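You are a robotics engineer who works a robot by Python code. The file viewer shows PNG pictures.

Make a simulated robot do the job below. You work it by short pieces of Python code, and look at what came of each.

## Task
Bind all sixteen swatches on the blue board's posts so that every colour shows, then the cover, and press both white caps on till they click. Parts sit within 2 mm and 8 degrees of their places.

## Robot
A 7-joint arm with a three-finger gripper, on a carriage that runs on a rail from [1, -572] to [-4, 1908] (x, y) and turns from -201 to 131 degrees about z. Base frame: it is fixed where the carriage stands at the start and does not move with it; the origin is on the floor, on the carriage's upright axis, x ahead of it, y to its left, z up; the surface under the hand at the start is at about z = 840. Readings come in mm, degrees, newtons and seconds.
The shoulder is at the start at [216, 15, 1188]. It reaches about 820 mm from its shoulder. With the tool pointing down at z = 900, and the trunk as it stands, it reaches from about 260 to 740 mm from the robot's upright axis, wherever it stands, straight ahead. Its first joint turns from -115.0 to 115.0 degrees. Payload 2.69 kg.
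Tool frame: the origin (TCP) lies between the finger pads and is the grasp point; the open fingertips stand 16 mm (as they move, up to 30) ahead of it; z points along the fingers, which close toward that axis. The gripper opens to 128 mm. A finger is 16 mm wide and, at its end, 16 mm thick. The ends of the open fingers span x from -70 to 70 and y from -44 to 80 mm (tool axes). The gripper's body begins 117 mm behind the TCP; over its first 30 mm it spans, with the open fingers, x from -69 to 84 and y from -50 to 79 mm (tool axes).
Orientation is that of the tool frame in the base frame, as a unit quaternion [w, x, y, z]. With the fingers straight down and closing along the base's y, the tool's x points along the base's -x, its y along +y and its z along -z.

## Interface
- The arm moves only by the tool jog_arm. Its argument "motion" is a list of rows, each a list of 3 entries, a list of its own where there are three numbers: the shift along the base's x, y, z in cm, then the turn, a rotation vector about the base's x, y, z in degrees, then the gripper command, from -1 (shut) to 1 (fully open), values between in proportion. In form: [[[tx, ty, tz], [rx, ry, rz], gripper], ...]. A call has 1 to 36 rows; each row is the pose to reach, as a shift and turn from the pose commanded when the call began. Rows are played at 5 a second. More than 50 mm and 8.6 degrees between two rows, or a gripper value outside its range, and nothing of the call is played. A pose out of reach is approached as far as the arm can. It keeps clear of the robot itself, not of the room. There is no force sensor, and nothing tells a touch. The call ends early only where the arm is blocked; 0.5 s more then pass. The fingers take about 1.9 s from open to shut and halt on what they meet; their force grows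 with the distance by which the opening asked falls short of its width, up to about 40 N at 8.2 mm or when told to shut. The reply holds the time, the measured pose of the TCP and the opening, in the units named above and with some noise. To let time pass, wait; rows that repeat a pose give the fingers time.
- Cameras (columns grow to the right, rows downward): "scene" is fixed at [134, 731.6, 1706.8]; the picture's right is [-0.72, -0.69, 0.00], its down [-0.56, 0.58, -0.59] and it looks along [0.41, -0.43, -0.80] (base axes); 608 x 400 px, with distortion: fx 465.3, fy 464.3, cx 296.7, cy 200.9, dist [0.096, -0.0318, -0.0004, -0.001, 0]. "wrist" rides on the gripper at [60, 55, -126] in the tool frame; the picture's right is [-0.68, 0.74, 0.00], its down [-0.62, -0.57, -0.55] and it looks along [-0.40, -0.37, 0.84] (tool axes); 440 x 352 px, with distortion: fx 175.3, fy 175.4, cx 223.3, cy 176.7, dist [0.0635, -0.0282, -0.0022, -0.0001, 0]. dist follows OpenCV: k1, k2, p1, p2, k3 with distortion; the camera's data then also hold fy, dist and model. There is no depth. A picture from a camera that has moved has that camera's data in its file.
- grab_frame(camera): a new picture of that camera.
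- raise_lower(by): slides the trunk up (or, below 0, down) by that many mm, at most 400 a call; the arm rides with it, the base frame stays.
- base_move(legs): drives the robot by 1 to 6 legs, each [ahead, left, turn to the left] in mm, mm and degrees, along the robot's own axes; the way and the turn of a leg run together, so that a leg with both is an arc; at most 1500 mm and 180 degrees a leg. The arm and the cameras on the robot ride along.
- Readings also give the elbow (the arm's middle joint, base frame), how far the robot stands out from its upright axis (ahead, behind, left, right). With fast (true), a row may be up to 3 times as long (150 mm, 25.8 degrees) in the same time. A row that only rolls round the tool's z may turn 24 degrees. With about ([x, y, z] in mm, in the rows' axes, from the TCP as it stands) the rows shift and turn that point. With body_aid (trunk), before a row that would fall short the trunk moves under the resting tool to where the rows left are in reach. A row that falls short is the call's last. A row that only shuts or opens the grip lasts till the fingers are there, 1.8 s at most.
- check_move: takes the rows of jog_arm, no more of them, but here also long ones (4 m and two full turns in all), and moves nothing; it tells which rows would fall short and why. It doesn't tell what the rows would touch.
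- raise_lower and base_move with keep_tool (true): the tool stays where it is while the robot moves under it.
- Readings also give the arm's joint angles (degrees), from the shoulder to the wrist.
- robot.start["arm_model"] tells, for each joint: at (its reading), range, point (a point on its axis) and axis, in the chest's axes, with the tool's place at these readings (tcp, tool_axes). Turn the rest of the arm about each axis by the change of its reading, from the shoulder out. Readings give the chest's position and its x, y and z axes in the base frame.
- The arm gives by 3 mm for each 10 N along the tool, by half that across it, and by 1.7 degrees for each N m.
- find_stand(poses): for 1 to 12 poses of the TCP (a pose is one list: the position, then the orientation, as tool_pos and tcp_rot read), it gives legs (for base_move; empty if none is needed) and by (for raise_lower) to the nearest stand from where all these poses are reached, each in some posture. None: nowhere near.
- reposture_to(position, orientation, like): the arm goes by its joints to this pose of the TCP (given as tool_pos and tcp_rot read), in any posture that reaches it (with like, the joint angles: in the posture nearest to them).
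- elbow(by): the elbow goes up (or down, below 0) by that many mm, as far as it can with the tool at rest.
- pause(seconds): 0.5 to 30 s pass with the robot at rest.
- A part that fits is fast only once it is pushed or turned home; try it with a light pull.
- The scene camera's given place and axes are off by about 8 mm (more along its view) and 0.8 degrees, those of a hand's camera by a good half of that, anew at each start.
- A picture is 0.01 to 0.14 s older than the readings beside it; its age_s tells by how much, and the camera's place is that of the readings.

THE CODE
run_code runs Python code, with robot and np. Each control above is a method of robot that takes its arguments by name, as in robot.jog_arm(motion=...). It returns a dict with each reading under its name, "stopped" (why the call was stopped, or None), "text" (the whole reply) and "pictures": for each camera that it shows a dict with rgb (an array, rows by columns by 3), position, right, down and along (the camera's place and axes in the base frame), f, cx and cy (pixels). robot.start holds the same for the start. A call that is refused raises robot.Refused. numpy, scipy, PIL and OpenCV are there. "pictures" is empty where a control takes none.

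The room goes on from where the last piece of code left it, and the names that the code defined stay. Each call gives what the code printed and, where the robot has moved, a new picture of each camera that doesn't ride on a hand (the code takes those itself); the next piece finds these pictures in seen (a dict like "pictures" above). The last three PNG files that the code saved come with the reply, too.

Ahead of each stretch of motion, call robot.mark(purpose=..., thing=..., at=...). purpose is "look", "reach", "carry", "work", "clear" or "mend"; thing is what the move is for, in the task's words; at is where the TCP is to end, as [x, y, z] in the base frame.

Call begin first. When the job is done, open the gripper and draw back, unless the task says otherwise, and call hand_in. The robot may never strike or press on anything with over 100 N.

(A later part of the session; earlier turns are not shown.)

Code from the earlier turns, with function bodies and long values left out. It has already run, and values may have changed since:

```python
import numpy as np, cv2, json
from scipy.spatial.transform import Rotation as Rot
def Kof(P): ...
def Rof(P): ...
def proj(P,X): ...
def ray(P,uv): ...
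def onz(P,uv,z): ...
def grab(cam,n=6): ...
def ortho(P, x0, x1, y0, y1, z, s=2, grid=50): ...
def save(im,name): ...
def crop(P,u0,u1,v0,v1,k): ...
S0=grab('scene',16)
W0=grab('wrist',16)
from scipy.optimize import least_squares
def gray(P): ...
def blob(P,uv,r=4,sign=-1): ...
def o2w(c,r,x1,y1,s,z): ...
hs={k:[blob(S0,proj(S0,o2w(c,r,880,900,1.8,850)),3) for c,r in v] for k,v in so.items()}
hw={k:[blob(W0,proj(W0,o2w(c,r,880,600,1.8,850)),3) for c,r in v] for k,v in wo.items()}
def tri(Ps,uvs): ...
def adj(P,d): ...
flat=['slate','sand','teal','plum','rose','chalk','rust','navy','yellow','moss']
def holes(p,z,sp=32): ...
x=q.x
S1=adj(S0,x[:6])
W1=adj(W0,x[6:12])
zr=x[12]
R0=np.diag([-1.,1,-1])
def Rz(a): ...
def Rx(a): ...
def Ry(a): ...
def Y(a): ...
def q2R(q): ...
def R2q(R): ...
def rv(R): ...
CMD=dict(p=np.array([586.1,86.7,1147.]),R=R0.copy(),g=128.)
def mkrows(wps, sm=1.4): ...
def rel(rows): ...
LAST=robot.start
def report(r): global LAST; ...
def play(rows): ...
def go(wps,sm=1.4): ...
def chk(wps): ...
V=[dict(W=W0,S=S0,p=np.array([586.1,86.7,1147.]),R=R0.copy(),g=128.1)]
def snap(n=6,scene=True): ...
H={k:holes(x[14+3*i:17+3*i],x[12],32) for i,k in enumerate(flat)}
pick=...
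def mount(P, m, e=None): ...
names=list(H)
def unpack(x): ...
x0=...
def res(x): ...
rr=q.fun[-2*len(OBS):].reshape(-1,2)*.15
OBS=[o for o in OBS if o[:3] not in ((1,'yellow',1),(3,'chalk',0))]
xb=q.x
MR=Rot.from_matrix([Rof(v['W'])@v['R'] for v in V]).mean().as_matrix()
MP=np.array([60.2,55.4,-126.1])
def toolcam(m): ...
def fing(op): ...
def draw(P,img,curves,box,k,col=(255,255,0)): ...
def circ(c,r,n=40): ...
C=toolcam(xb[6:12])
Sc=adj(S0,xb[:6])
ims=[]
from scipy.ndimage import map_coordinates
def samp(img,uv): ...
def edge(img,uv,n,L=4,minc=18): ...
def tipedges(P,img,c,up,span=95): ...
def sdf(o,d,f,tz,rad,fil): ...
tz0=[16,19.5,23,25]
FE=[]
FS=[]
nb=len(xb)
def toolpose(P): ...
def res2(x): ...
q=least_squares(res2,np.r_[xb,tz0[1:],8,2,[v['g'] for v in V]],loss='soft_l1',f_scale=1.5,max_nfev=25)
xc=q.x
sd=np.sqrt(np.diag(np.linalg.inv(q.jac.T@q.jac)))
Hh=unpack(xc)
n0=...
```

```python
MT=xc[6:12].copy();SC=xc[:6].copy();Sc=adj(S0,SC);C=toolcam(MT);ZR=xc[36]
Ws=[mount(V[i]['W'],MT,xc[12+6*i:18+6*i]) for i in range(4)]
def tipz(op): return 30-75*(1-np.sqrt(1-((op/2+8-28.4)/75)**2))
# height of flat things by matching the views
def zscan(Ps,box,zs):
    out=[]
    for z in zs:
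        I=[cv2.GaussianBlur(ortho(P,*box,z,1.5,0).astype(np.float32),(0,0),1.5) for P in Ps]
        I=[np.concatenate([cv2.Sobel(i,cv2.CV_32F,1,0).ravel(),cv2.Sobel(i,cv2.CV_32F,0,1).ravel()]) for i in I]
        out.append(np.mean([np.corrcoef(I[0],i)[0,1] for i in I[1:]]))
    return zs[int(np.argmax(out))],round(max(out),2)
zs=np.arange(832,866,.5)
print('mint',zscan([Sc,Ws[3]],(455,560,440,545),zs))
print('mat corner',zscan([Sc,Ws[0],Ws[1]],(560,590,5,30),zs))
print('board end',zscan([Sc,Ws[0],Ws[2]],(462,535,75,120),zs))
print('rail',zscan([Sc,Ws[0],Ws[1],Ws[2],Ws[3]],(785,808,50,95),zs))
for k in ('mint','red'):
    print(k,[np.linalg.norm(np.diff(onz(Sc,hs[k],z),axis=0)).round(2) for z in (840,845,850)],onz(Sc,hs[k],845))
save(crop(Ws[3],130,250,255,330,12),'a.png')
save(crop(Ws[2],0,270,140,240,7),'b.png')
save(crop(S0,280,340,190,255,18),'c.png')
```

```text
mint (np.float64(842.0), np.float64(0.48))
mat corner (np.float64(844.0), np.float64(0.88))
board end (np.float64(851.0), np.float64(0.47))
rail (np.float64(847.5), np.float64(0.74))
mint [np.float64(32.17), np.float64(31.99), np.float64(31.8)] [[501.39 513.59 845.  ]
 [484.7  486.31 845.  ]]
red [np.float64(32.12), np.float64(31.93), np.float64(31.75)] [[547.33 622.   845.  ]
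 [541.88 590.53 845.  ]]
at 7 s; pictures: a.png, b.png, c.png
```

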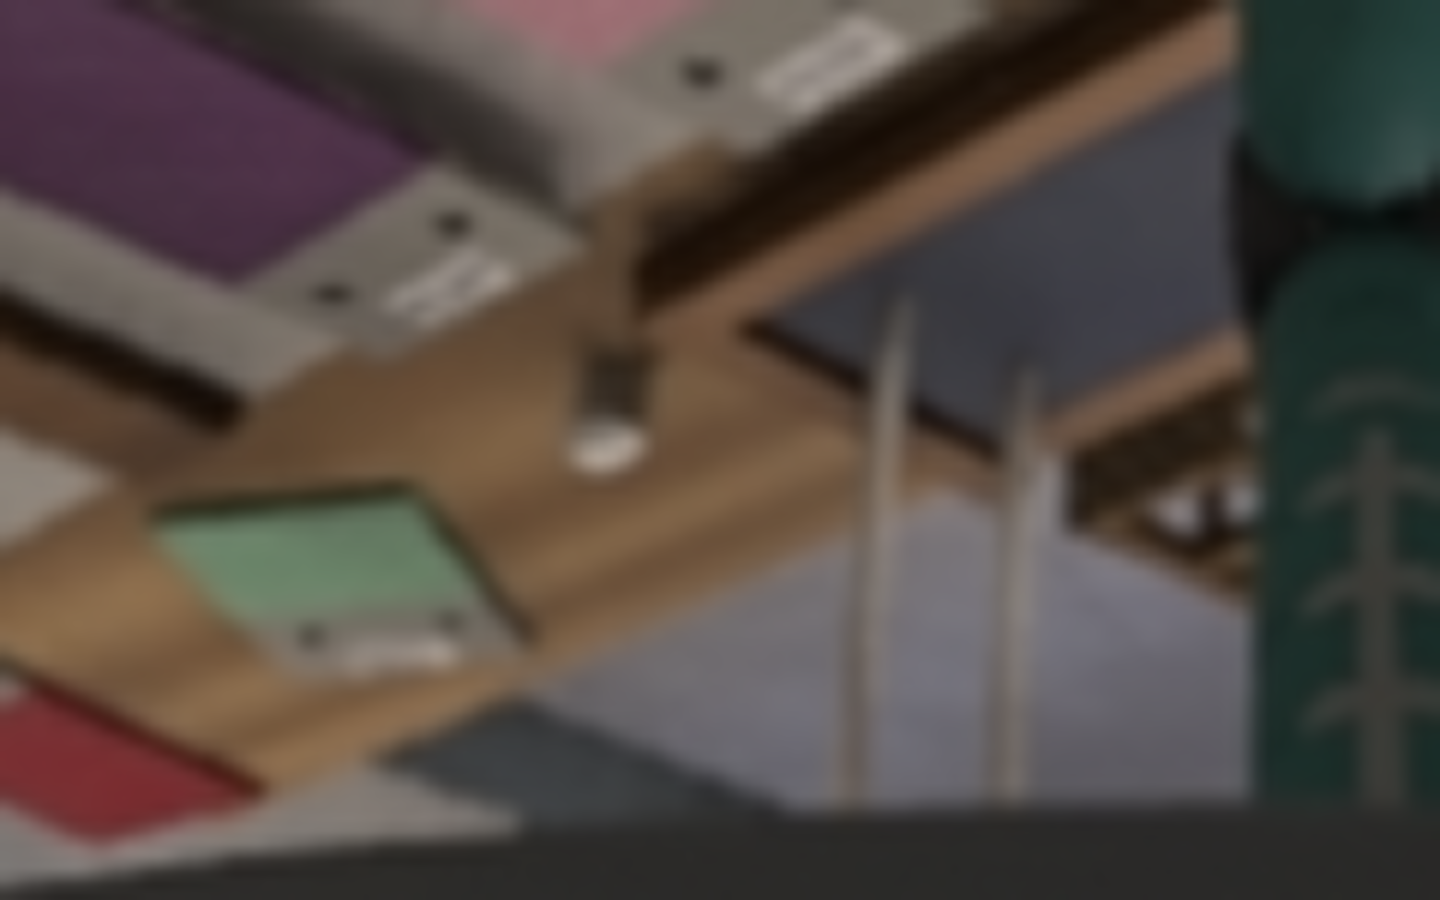

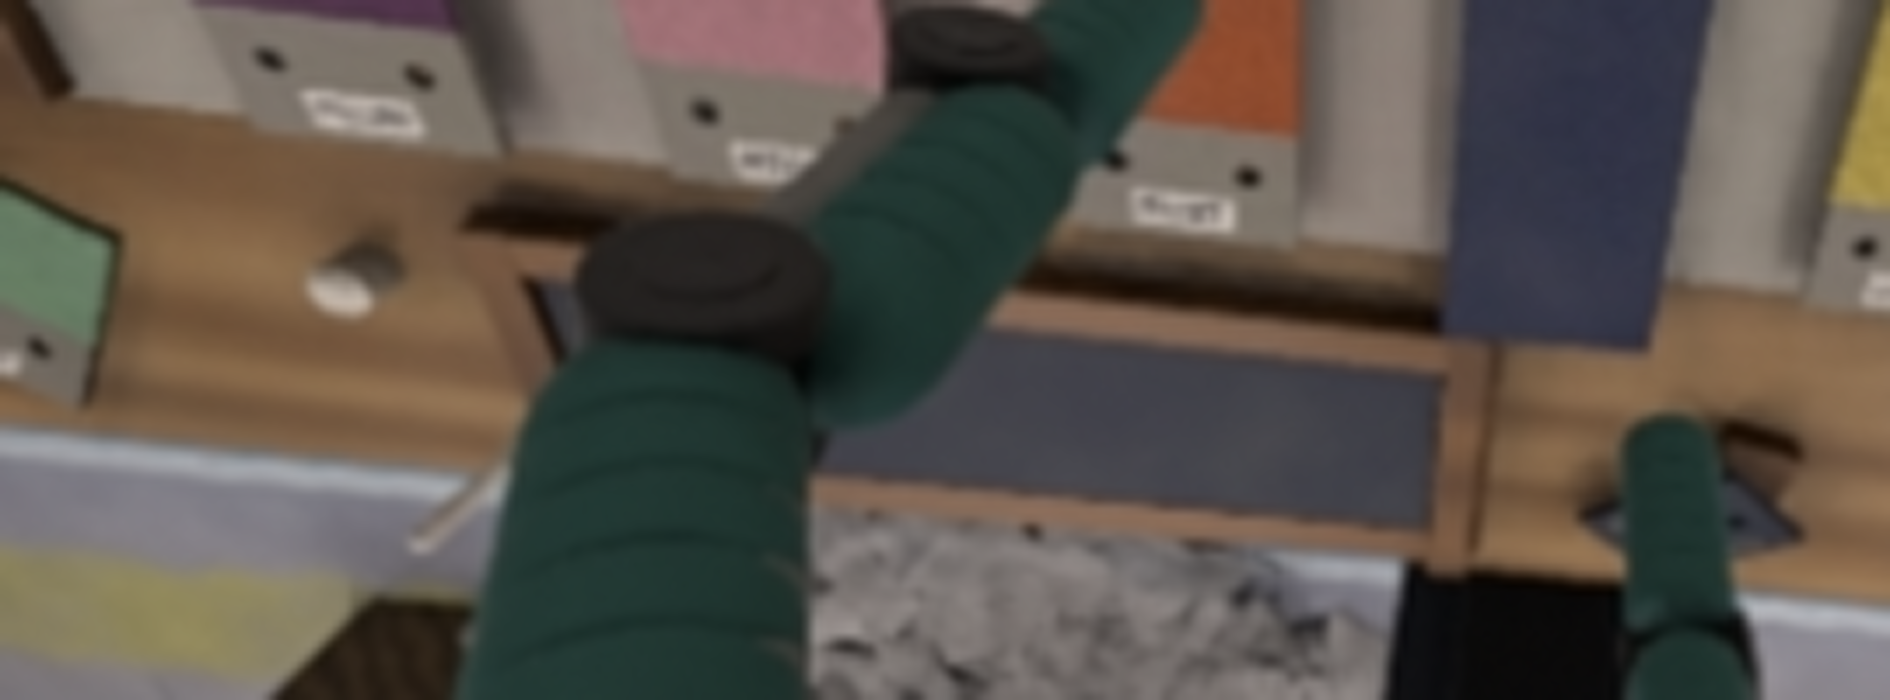

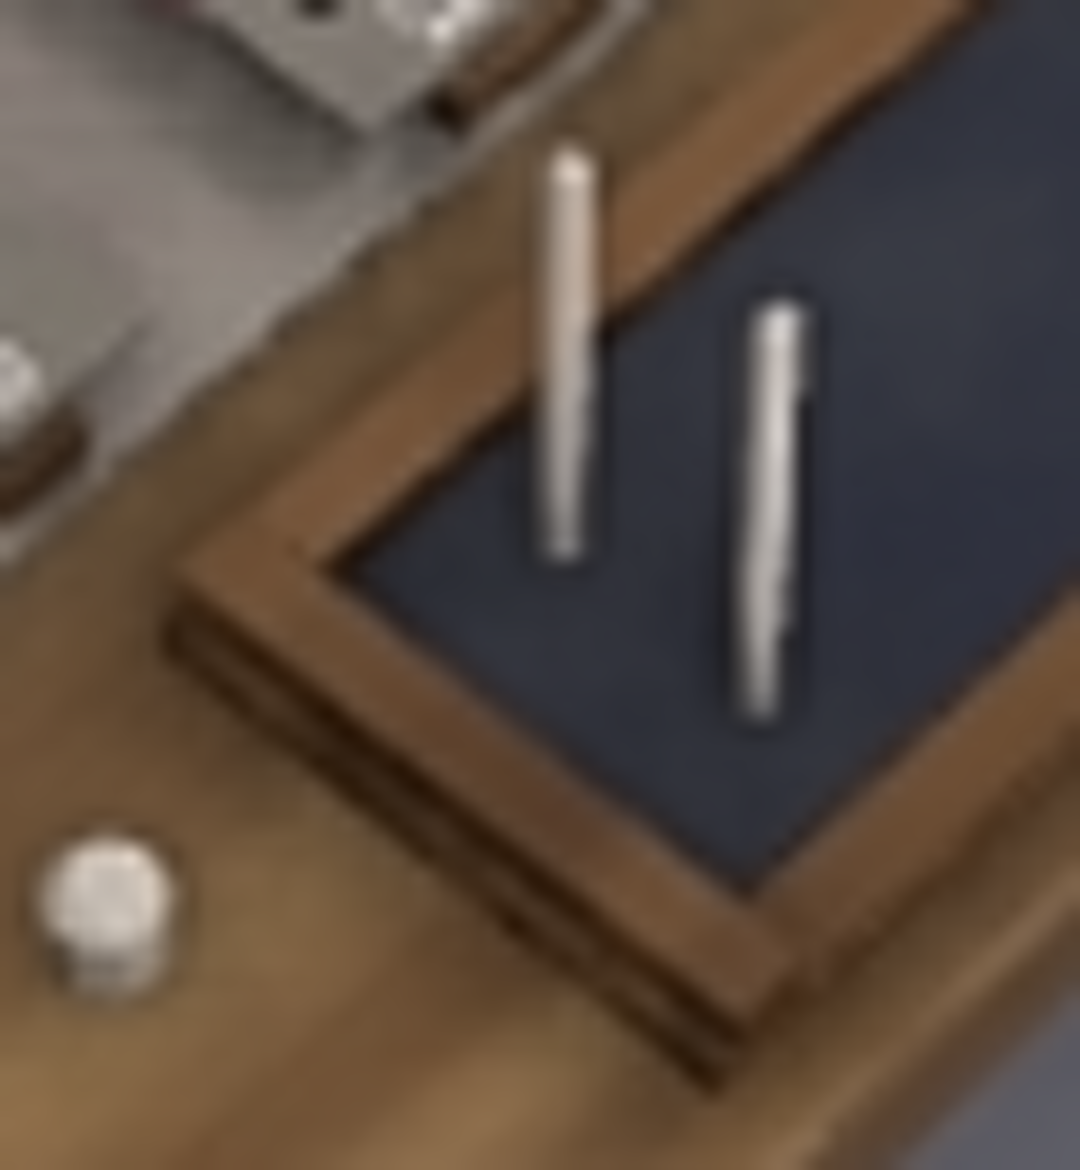

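```python
def px(u0,v0,k,c,r): return np.array([u0+c/k-.5,v0+r/k-.5])
for n,a,b in (('foot far',(563,545),(900,305)),('foot near',(760,705),(1025,365)),('rim inner far',(318,572),(745,335)),('rim outer far',(175,580),(640,315)),('cap top',(107,895),(607,447))):
    print(n,tri([Sc,Ws[3]],[px(280,190,18,*a),px(130,255,12,*b)]))
for a in ((571,165),(778,320)): print('tip',tri([Sc,Ws[2]],[px(280,190,18,*a),px(0,140,7,420,542)]))
print('cap top',tri([Sc,Ws[2]],[px(280,190,18,107,895),px(0,140,7,340,292)]))
print('mint hole',tri([Sc,Ws[3]],[hs['mint'][0],blob(Ws[3],px(130,255,12,313,636),2)]),tri([Sc,Ws[3],Ws[2]],[hs['mint'][1],blob(Ws[3],px(130,255,12,452,622),2),blob(Ws[2],px(0,140,7,38,348),3)]))
# lengths: from the hole line to the free end
Hh['mint']=onz(Sc,hs['mint'],845);Hh['red']=onz(Sc,hs['red'],845);Hh['sky']=onz(Sc,hs['sky'],852)
tiles=[]
order=['navy','sand','moss','rose','slate','yellow','plum','chalk','rust','teal','cream','red','sky','brown','mint','ink']
for k in order:
    c=Hh[k].mean(0);u=(Hh[k][0]-Hh[k][1]);u/=np.linalg.norm(u);a=np.cross(u,[0,0,1]);a/=np.linalg.norm(a)
    if k in('navy','red'):a=-a
    if k in('ink','brown') and a[1]<0:a=-a
    s=4;X=c+(np.arange(-35*s,215*s)/s)[:,None,None]*a+(np.arange(-14*s,14*s)/s)[None,:,None]*u
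    t=np.clip(samp(Sc['rgb'],proj(Sc,X)),0,255).astype(np.uint8).copy()
    for d in range(-30,215,10): cv2.line(t,(0,(d+35)*s),(12,(d+35)*s),(255,255,0),1);cv2.putText(t,str(d),(14,(d+35)*s+4),0,.35,(255,255,0),1)
    cv2.putText(t,k,(50,12),0,.45,(0,255,255),1);tiles.append(t)
save(np.hstack(tiles),'a.png')
```

```text
foot far (array([521.24, 309.05, 849.21]), np.float64(0.12861423942920436))
foot near (array([489.18, 309.15, 847.71]), np.float64(0.08506308772480294))
rim inner far (array([537.63, 332.99, 852.16]), np.float64(1.4679921973020515))
rim outer far (array([551.16, 345.07, 849.7 ]), np.float64(0.6828593776036751))
cap top (array([525.63, 383.29, 850.91]), np.float64(0.11887836522143404))
tip (array([522.11, 308.86, 926.01]), np.float64(0.22754105750233927))
tip (array([502.35, 312.09, 916.97]), np.float64(11.616253230439757))
cap top (array([526.14, 383.06, 850.11]), np.float64(0.05745453160989138))
mint hole (array([502.73, 512.65, 841.57]), np.float64(0.11467973568848532)) (array([486.18, 485.38, 841.44]), np.float64(0.42427729843974477))
at 7 s; pictures: a.png
```

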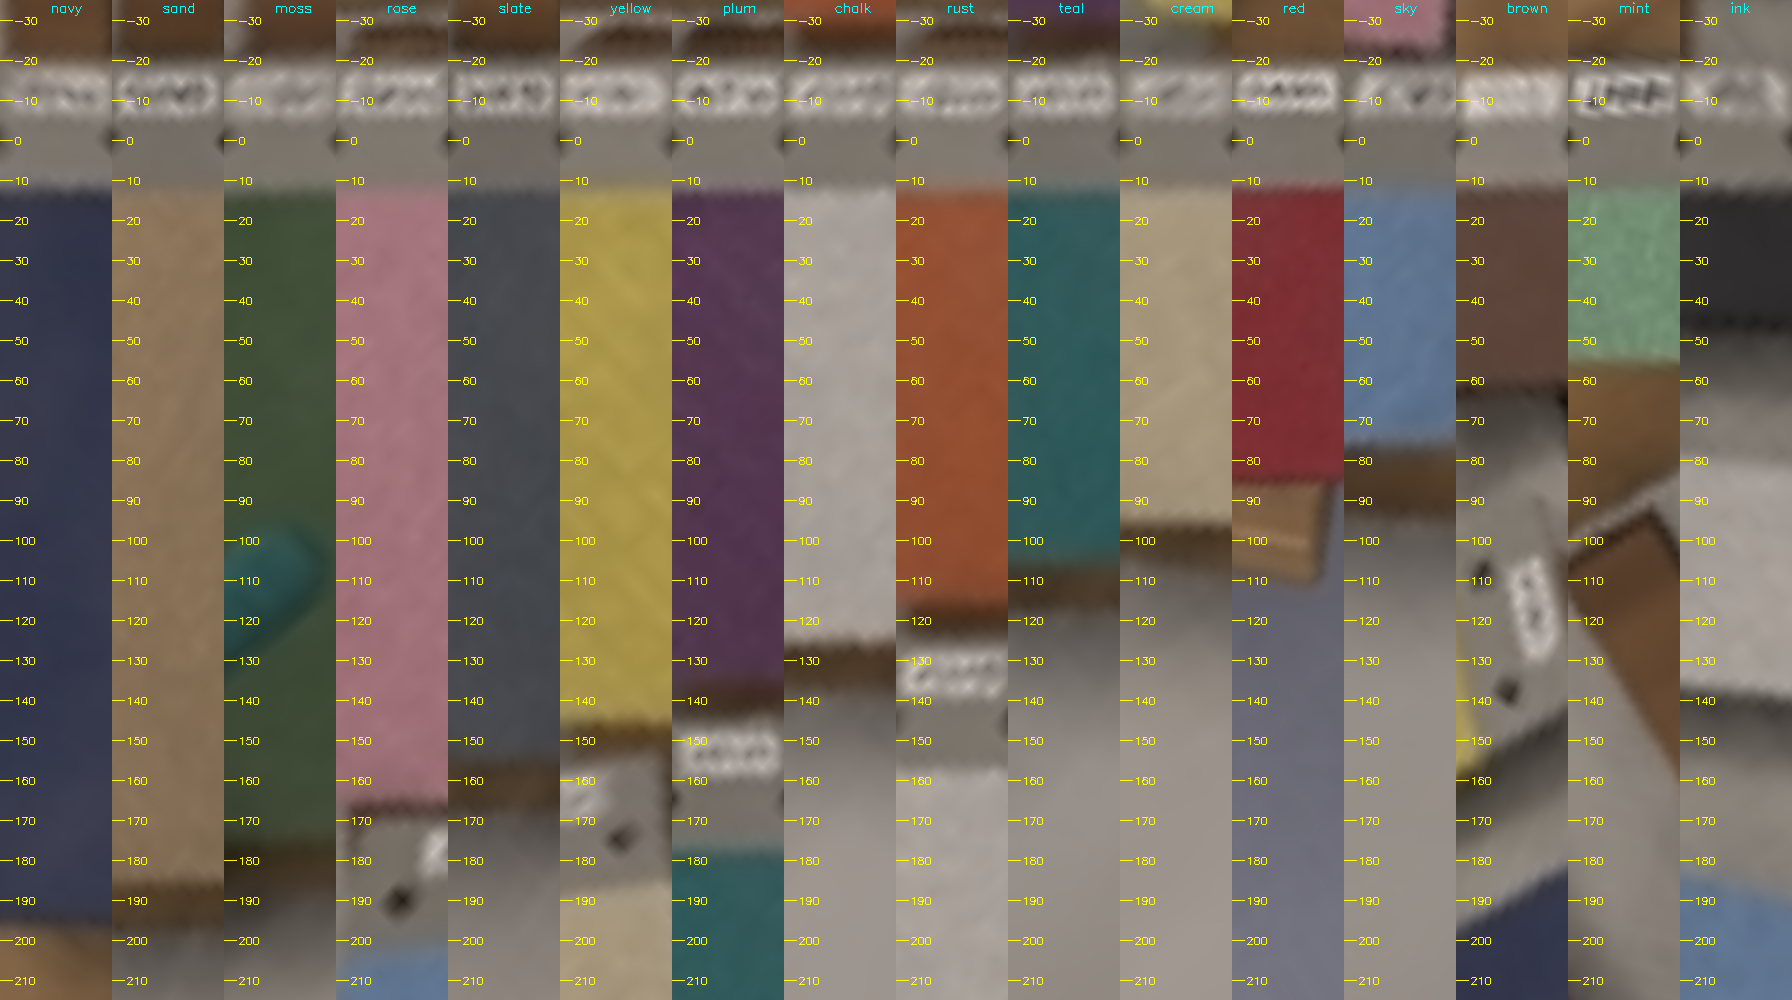

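```python
LEN={k:195-10*i for i,k in enumerate(order)}
def axis(Hk,hint):
    u=Hk[0]-Hk[1];a=np.cross(u,[0,0,1]);a/=np.linalg.norm(a);return a if a[:2]@hint>0 else -a
def grasp3(c,a,ztop,dx=30,depth=6):
    # c: middle between the holes, a: direction toward the header end
    R=np.c_[a,np.cross([0,0,-1],a),[0,0,-1]]
    p=c-dx*R[:,0]-12*R[:,1];p[2]=ztop-depth+tipz(80);return p,R
ZT=856.4
p,R=grasp3(Hh['navy'].mean(0),axis(Hh['navy'],[1,0]),ZT);print(p,rv(R@R0.T))
robot.mark(purpose='reach',thing='navy swatch',at=p.round().tolist())
go([(p+[0,0,22],R,96,18),(p,R,96,12)])
v=snap();P=mount(v['W'],MT)
hu=[blob(P,proj(P,h),8) for h in Hh['navy']];print(onz(P,hu,ZR),Hh['navy'])
play([(CMD['p'],CMD['R'],73.)])
v=snap();save(crop(v['W'],0,440,0,352,3),'w.png');save(crop(v['S'],270,390,60,170,10),'s.png')
```

```text
[721.05  82.84 877.79] [  -0.     -0.   -178.72]
t 8.2 pos [720.1  83.6 877.9] err [-0.95  0.76  0.11] rot err [ 0.12 -0.23  0.1 ] grip 96.2 j [-18.9, 15.3, 78.1, 39.1, -20.4, 73.7, 161.6] stopped None
[[750.61  88.29 856.02]
 [751.01  56.65 856.02]] [[750.95  87.51 855.99]
 [751.66  55.51 856.02]]
t 9.4 pos [720.1  83.4 878.2] err [-0.95  0.56  0.41] rot err [ 0.12 -0.23  0.1 ] grip 79.6 j [-19.0, 15.4, 78.0, 39.2, -20.5, 73.6, 161.6] stopped None
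at 9 s; pictures: scene, w.png, s.png
```

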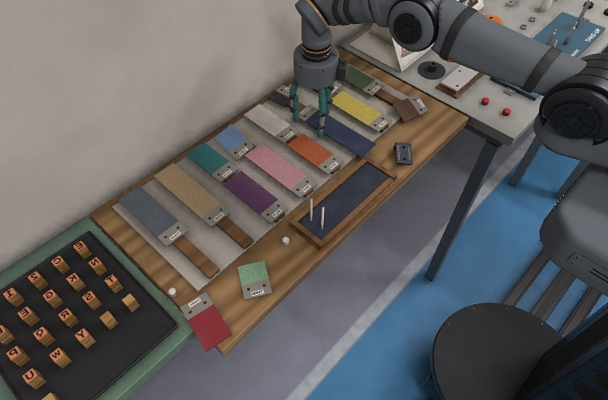

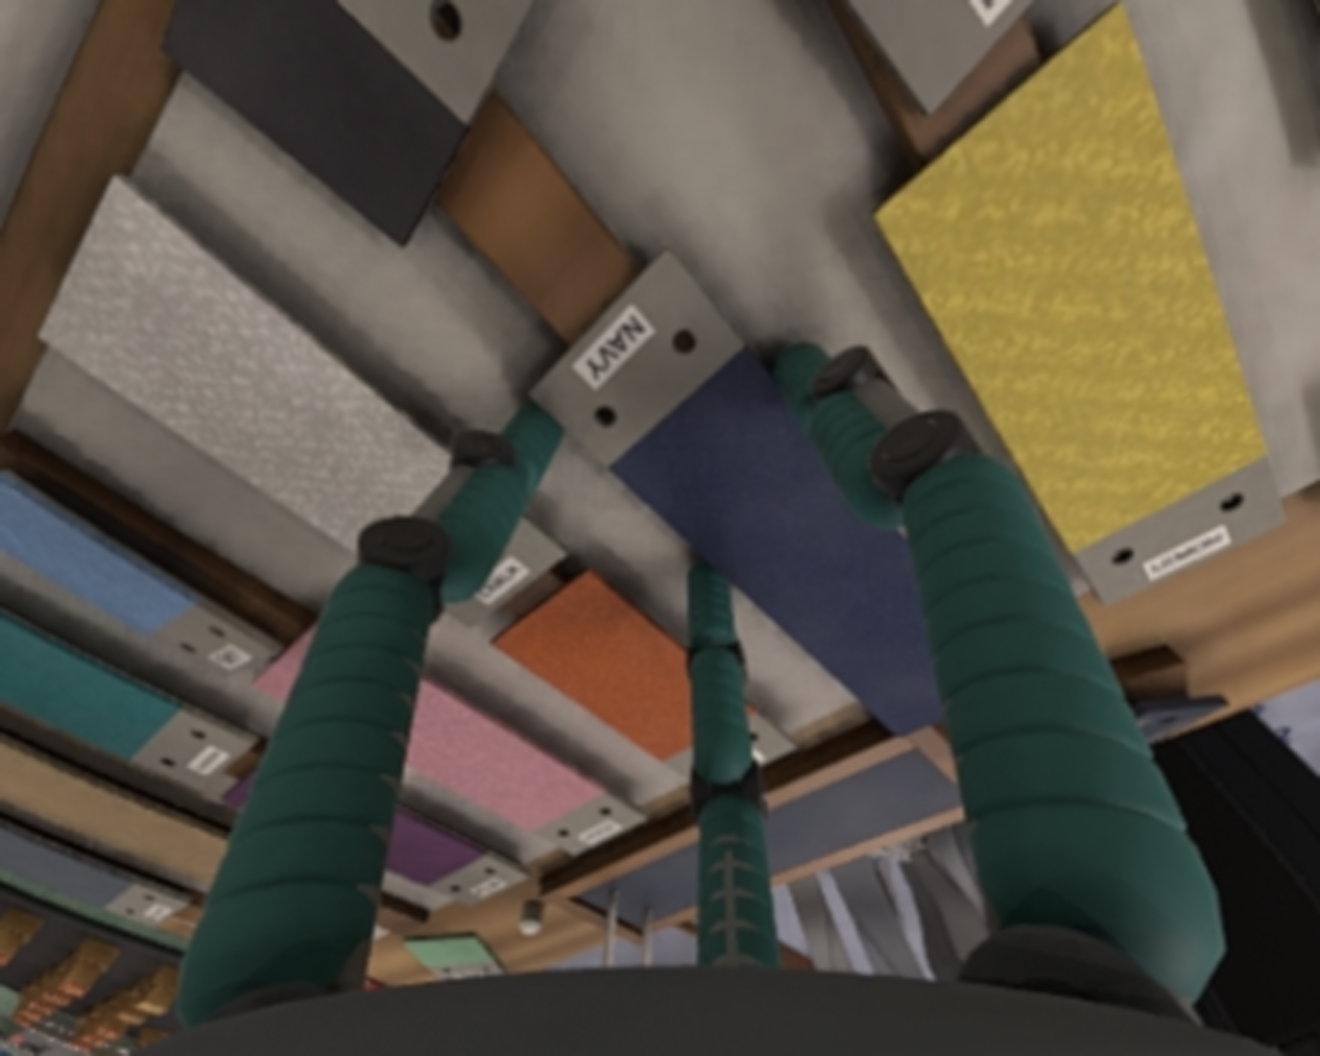

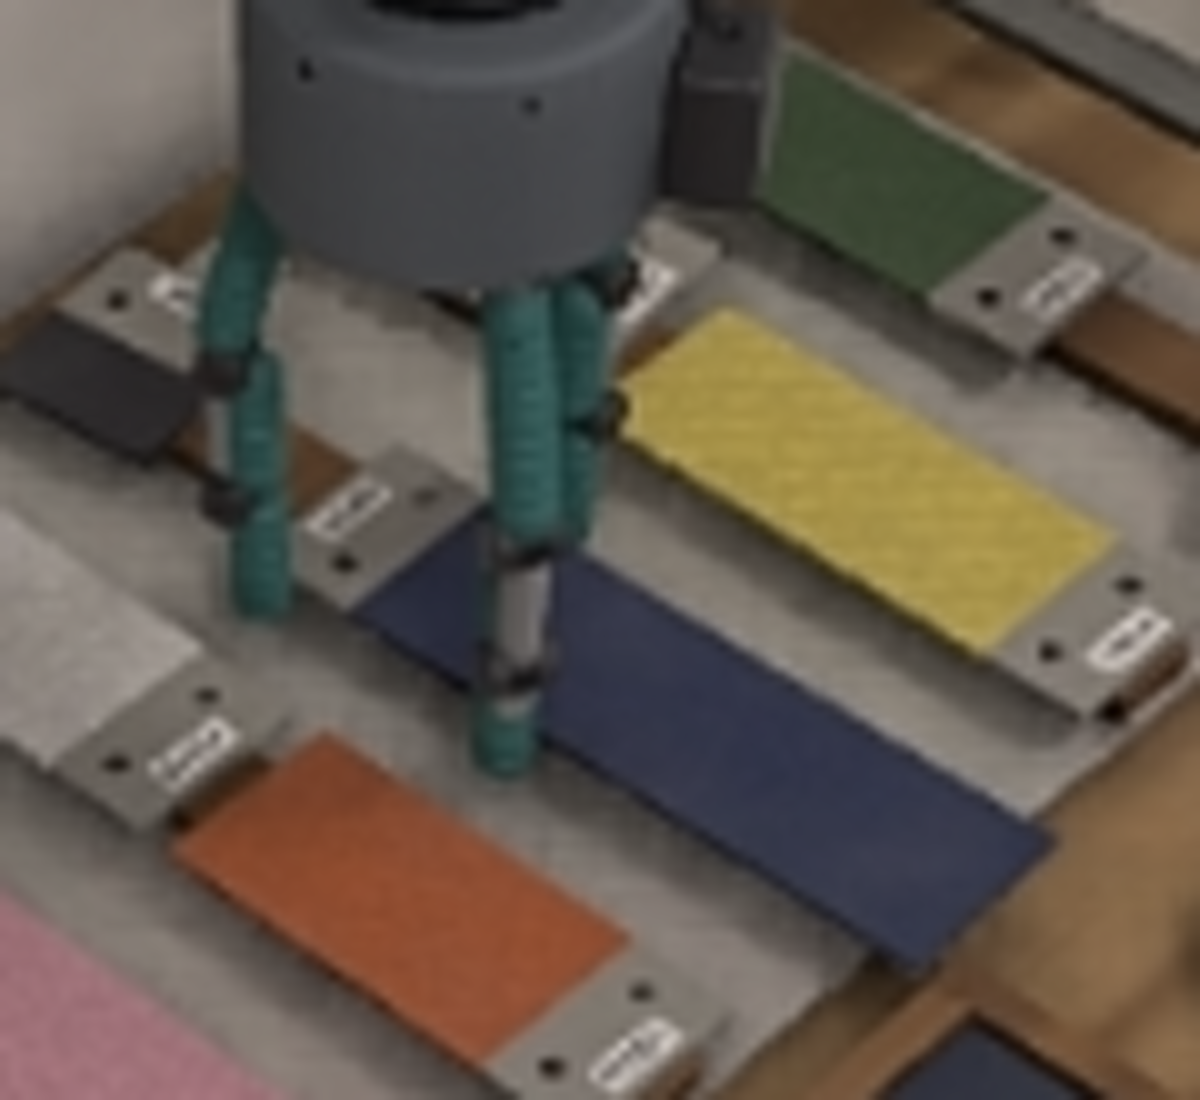

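```python
POST=np.array([505.3,309.05,927.5])
robot.mark(purpose='carry',thing='navy swatch',at=[493,279,882])
p=CMD['p'].copy()
go([(p+[0,0,25],None,None,14),((620,160,965),Y(-135),None,32)])
v=snap();save(crop(v['W'],0,440,0,352,3),'w1.png')
P=mount(v['W'],MT);print([blob(P,u,8) for u in hu],[blob(V[-2]['W'],u,8) for u in hu],hu)
```

```text
t 11.6 pos [619.8 160.2 965.2] err [-0.2  0.2  0.2] rot err [-0.15  0.06 -0.33] grip 79.6 j [-34.6, 25.1, 48.5, 82.8, -15.3, 56.9, 129.7] stopped None
[array([188.15, 128.93]), array([228.1 , 113.21])] [array([201.41, 138.11]), array([227.81, 113.69])] [array([201.86, 137.53]), array([228.5 , 113.03])]
at 12 s; pictures: scene, w1.png
```

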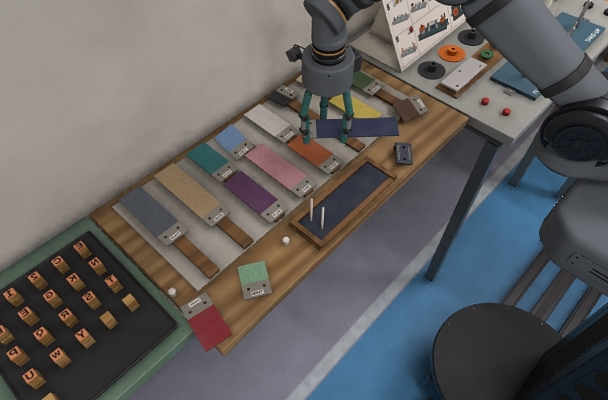

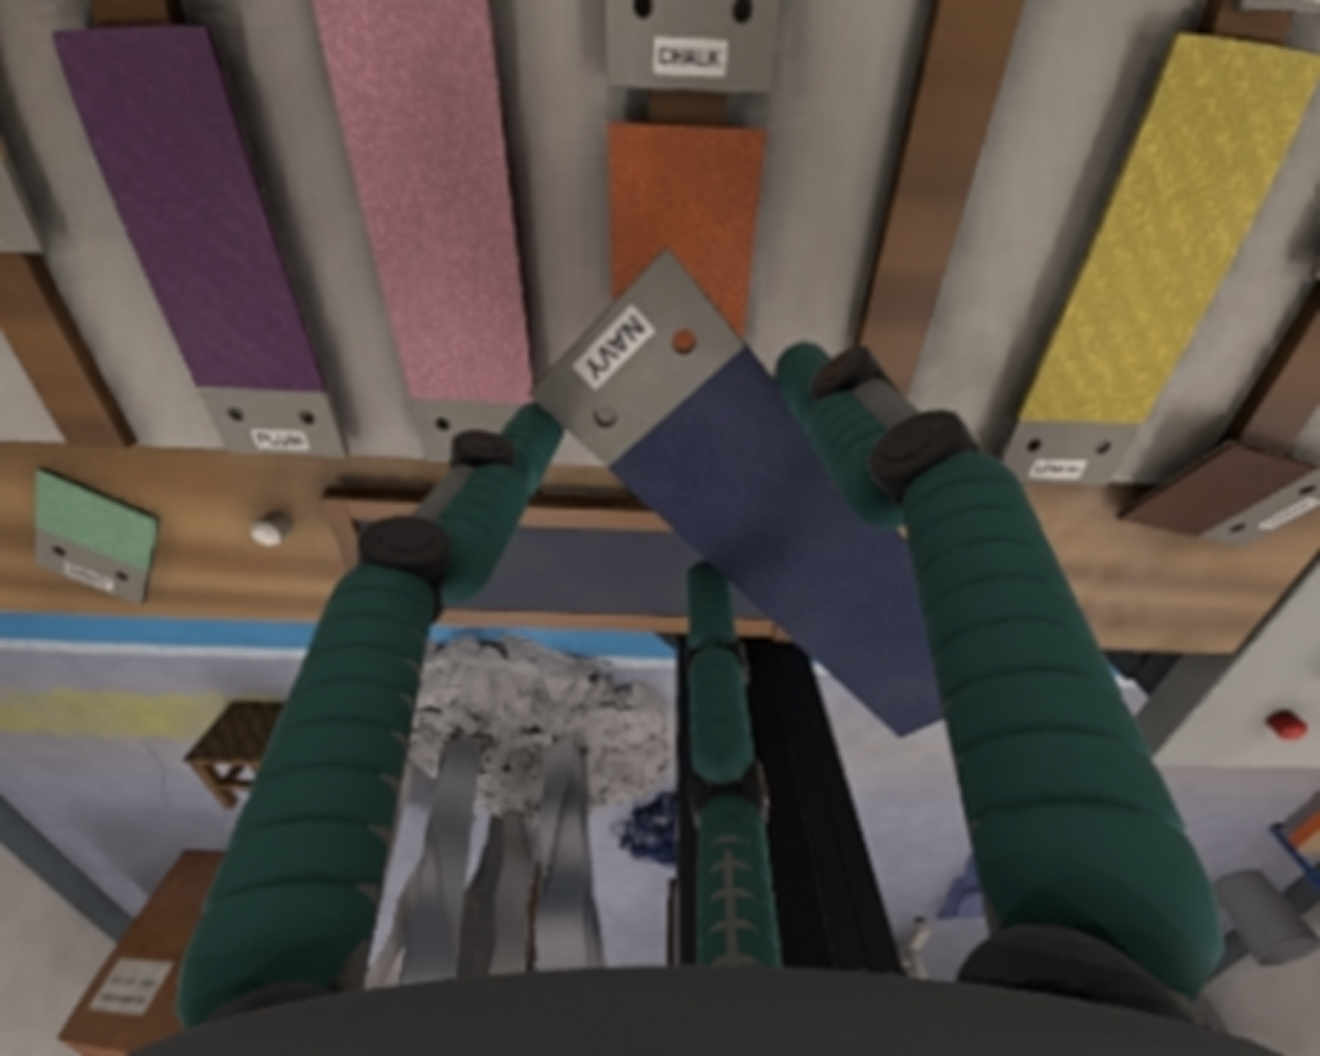

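```python
go([((493.3,240,962),Y(-90),None,32)])
v=snap(12);save(crop(v['W'],0,440,0,352,3),'w1.png');save(crop(v['W'],140,260,60,170,12),'w2.png');save(crop(v['S'],280,380,140,250,10),'s.png')
```

```text
t 13.6 pos [491.4 241.6 961.6] err [-1.9  1.6 -0.4] rot err [ 0.08  0.08 -0.32] grip 79.6 j [-45.1, 23.2, 35.3, 113.1, -9.2, 36.7, 102.6] stopped None
at 14 s; pictures: scene, w1.png, w2.png, s.png
```

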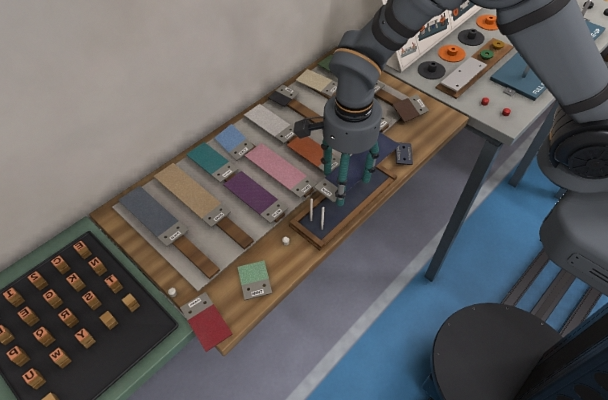

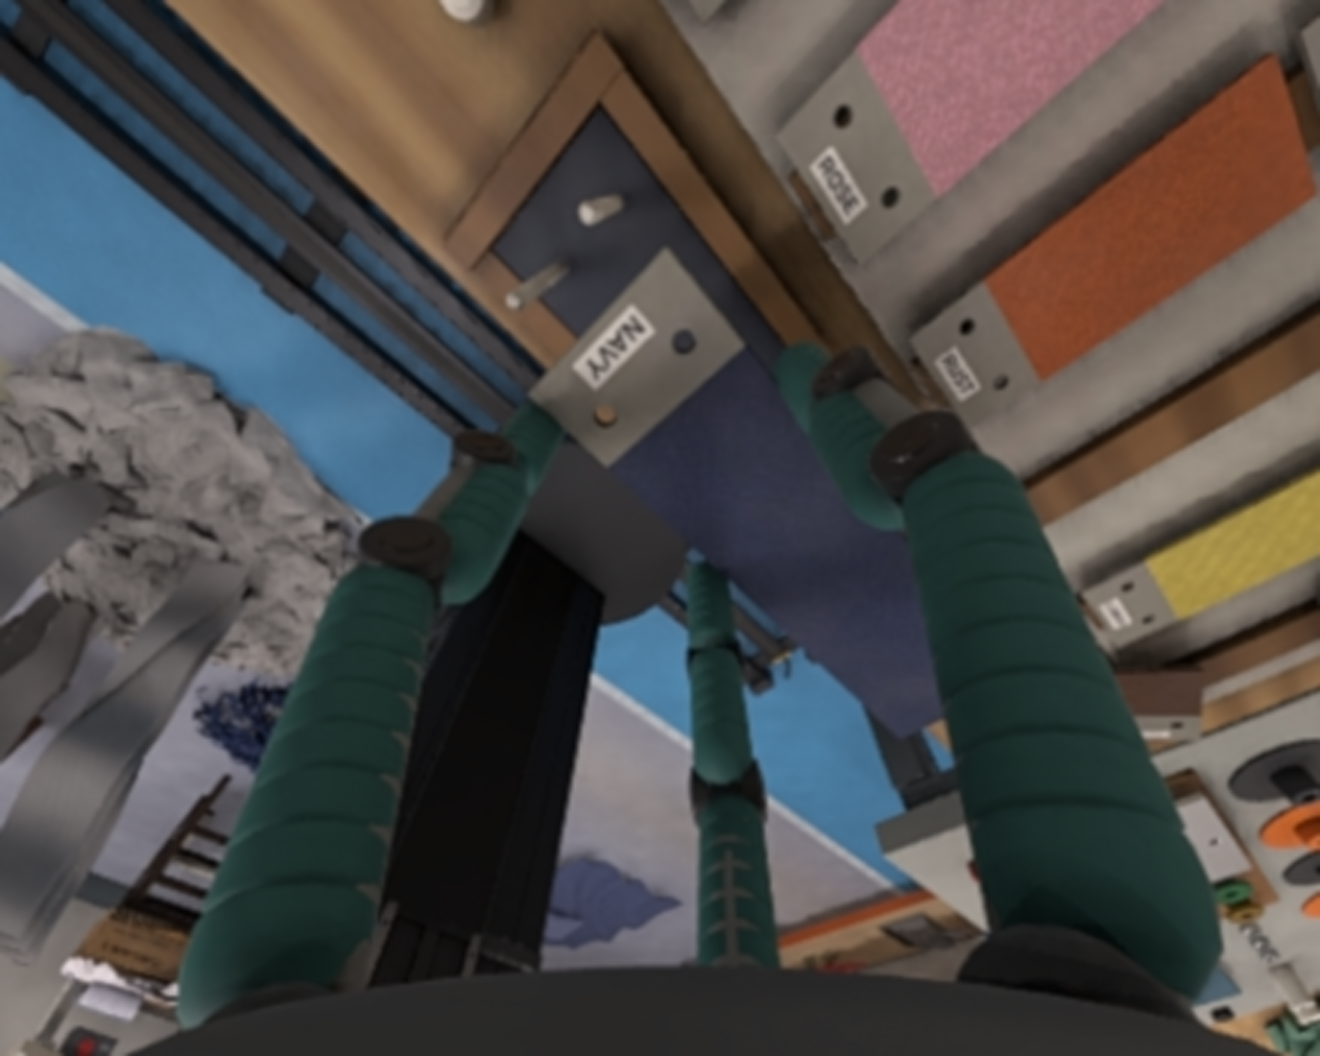

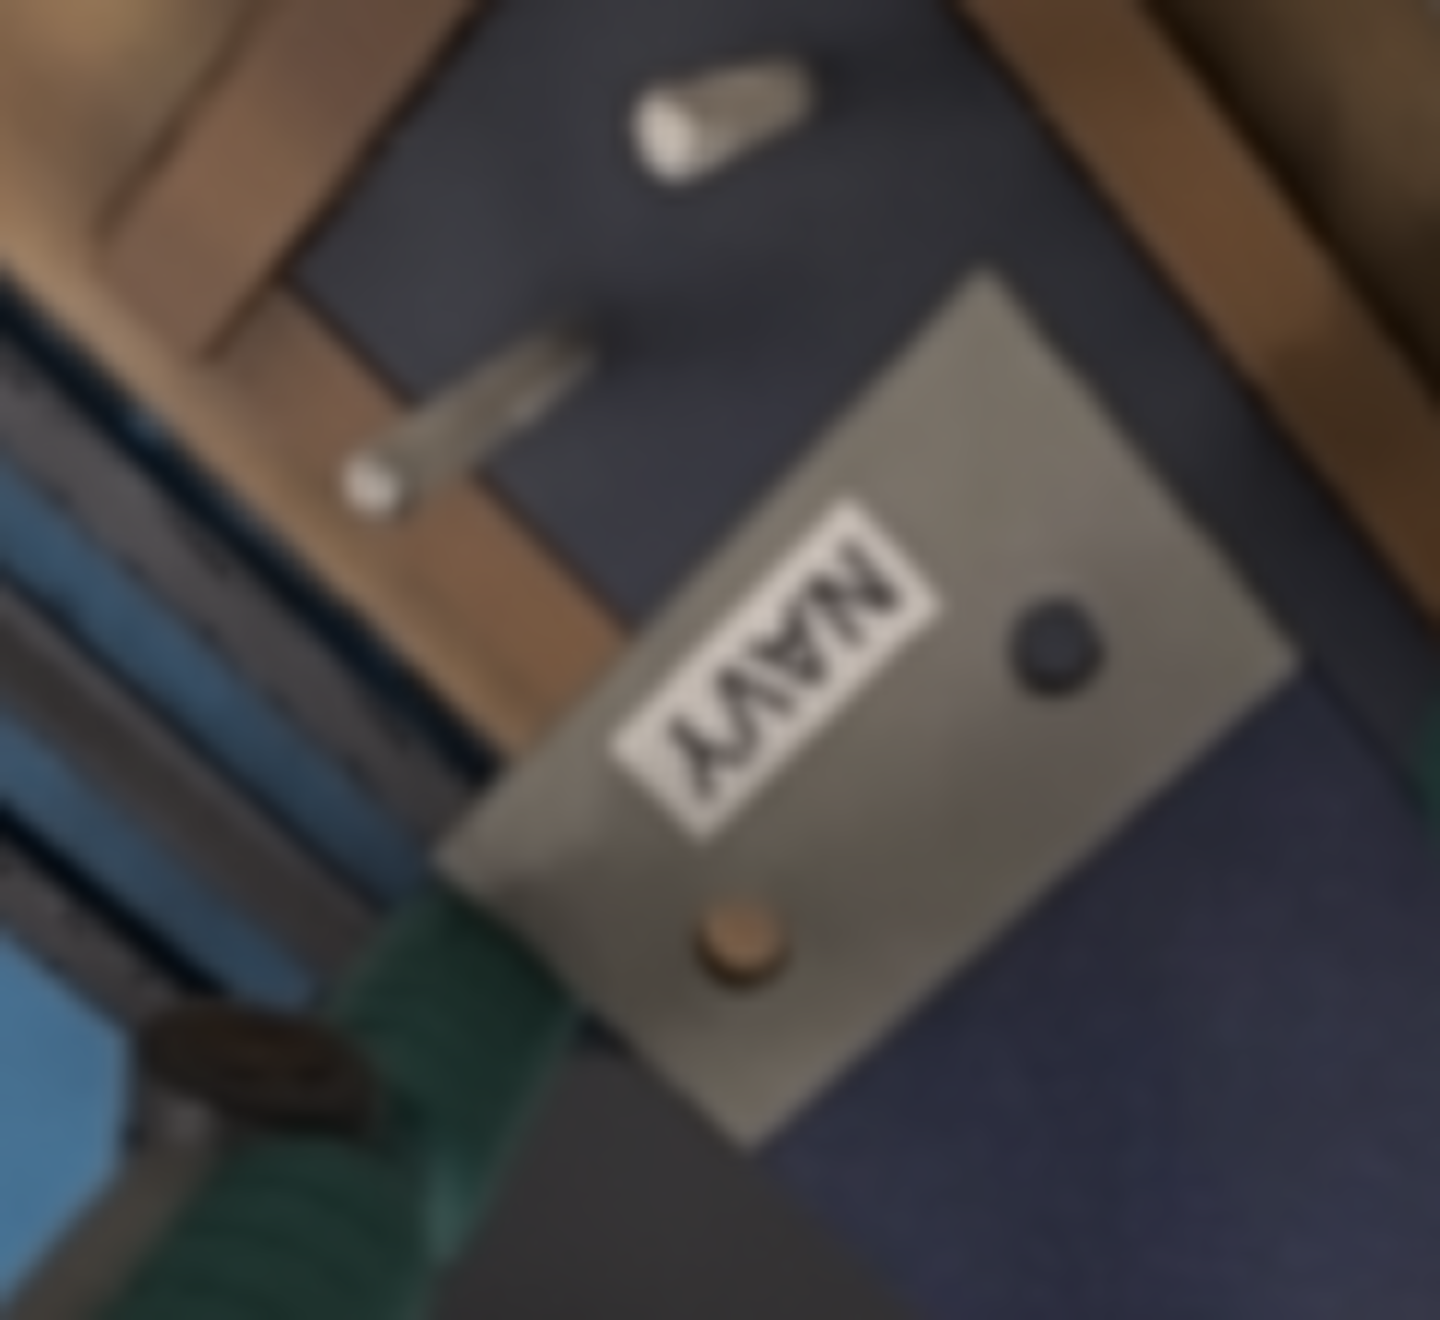

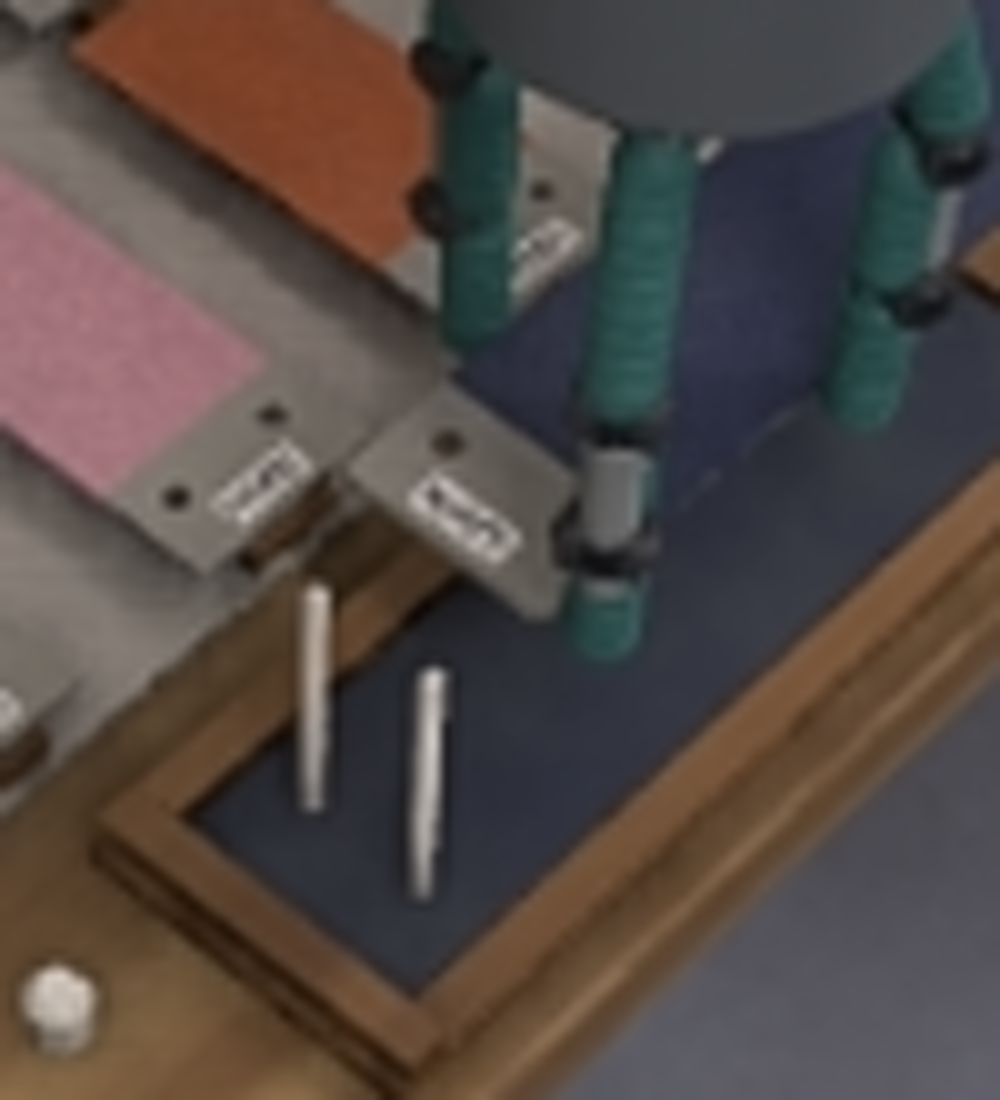

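```python
v=V[-1];Wp=mount(v['W'],MT);pt,Rt=toolpose(v['W']);print(pt,rv(Rt@Y(-90).T))
tipuv=[px(140,60,12,670,133),px(140,60,12,373,487)]
st=[px(280,190,18,571,165),px(280,190,18,778,320)]
for a,b in zip(tipuv,st): print(tri([Wp,Sc],[a,b]))
print('rose',onz(Wp,[blob(Wp,proj(Wp,h),7) for h in Hh['rose']],ZR),Hh['rose'])
def tortho(img,x0,x1,y0,y1,z,s=12,grid=5):
    P=dict(C);P['rgb']=img;return ortho(P,x0,x1,y0,y1,z,s,grid)
zp=toolpose(V[5]['W'])[0][2]-ZT;print('plate top in tool',zp)
a=tortho(v['W']['rgb'],10,56,-22,46,zp,14);b=tortho(v['W']['rgb'],52,82,-22,46,pt[2]-927,14)
save(np.vstack([b,a]),'a.png')
print(onz(C,[blob(V[5]['W'],u,8) for u in hu],zp),onz(C,tipuv,pt[2]-927))
```

```text
[493.54 240.16 960.49] [ 0.02  0.   -0.24]
(array([522.06, 309.08, 926.25]), np.float64(0.33977522881739924))
(array([490.23, 309.15, 926.44]), np.float64(0.32099753638825723))
rose [[597.98 272.69 856.02]
 [598.13 240.77 856.02]] [[597.81 272.23 856.03]
 [597.87 240.23 856.03]]
plate top in tool 20.37054155446299
[[30.43 -3.45 20.37]
 [30.13 28.07 20.37]] [[69.22 28.58 33.49]
 [69.17 -3.19 33.49]]
at 14 s; pictures: a.png
```

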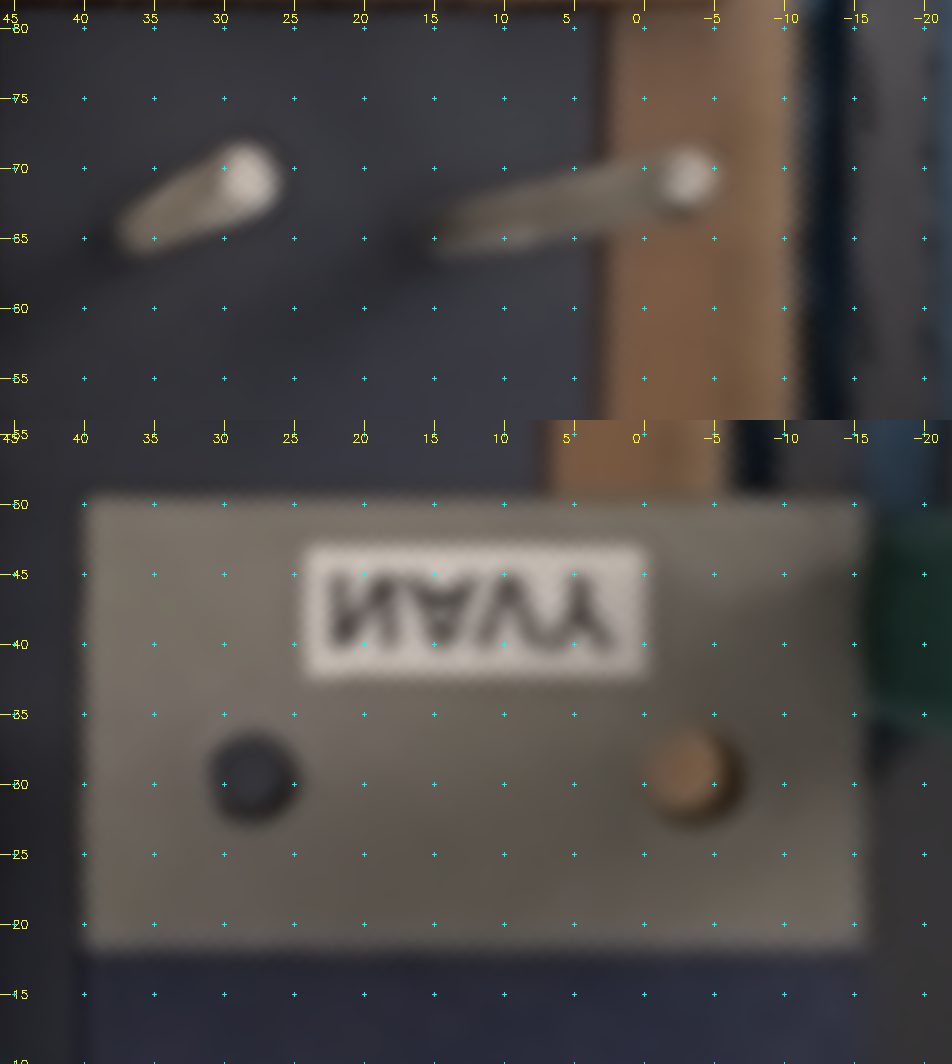

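```python
def pose():
    P=robot.grab_frame(camera='wrist')['pictures']['wrist']
    for i in range(8):
        Q=robot.grab_frame(camera='wrist')['pictures']['wrist']
        if np.linalg.norm(Q['position']-P['position'])<1e-6: break
        P=Q
    return toolpose(Q)+(i,)
def snap(n=6,scene=True):
    p,R,i=pose()
    v=dict(W=grab('wrist',n),p=p,R=R,g=LAST['grip_width'],cmd=dict(CMD))
    if scene: v['S']=grab('scene',n)
    V.append(v);print('  settled',i,'at',p,'err',p-CMD['p'],'rot',rv(R@CMD['R'].T));return v
v=snap(10)
Wp=mount(v['W'],MT);print(onz(Wp,tipuv,926.3))
POST=np.array([506.1,309.1,926.3]);hin=np.array([30.35,11.95,20.4])
Rp=Y(-90);tgt=POST+[0,0,7]-Rp@hin;print(tgt)
go([(np.r_[tgt[:2],CMD['p'][2]-4],Rp,None,16),(tgt,Rp,None,8)])
v=snap(10);print('holes at',v['p']+v['R']@hin)
save(crop(v['W'],170,260,80,170,12),'w2.png')
```

```text
settled 0 at [493.54 240.16 960.49] err [ 0.24  0.16 -1.51] rot [ 0.02  0.   -0.24]
[[522.31 309.32 926.3 ]
 [490.4  309.4  926.3 ]]
[494.15 278.75 953.7 ]
t 15.1 pos [495.1 281.  954.1] err [0.95 2.25 0.4 ] rot err [0.16 0.16 0.16] grip 79.6 j [-47.3, 20.7, 39.2, 107.2, -9.7, 39.0, 106.2] stopped None
  settled 0 at [494.41 278.14 952.68] err [ 0.26 -0.61 -1.02] rot [0.04 0.02 0.14]
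holes at [506.28 308.53 932.29]
at 15 s; pictures: scene, w2.png
```

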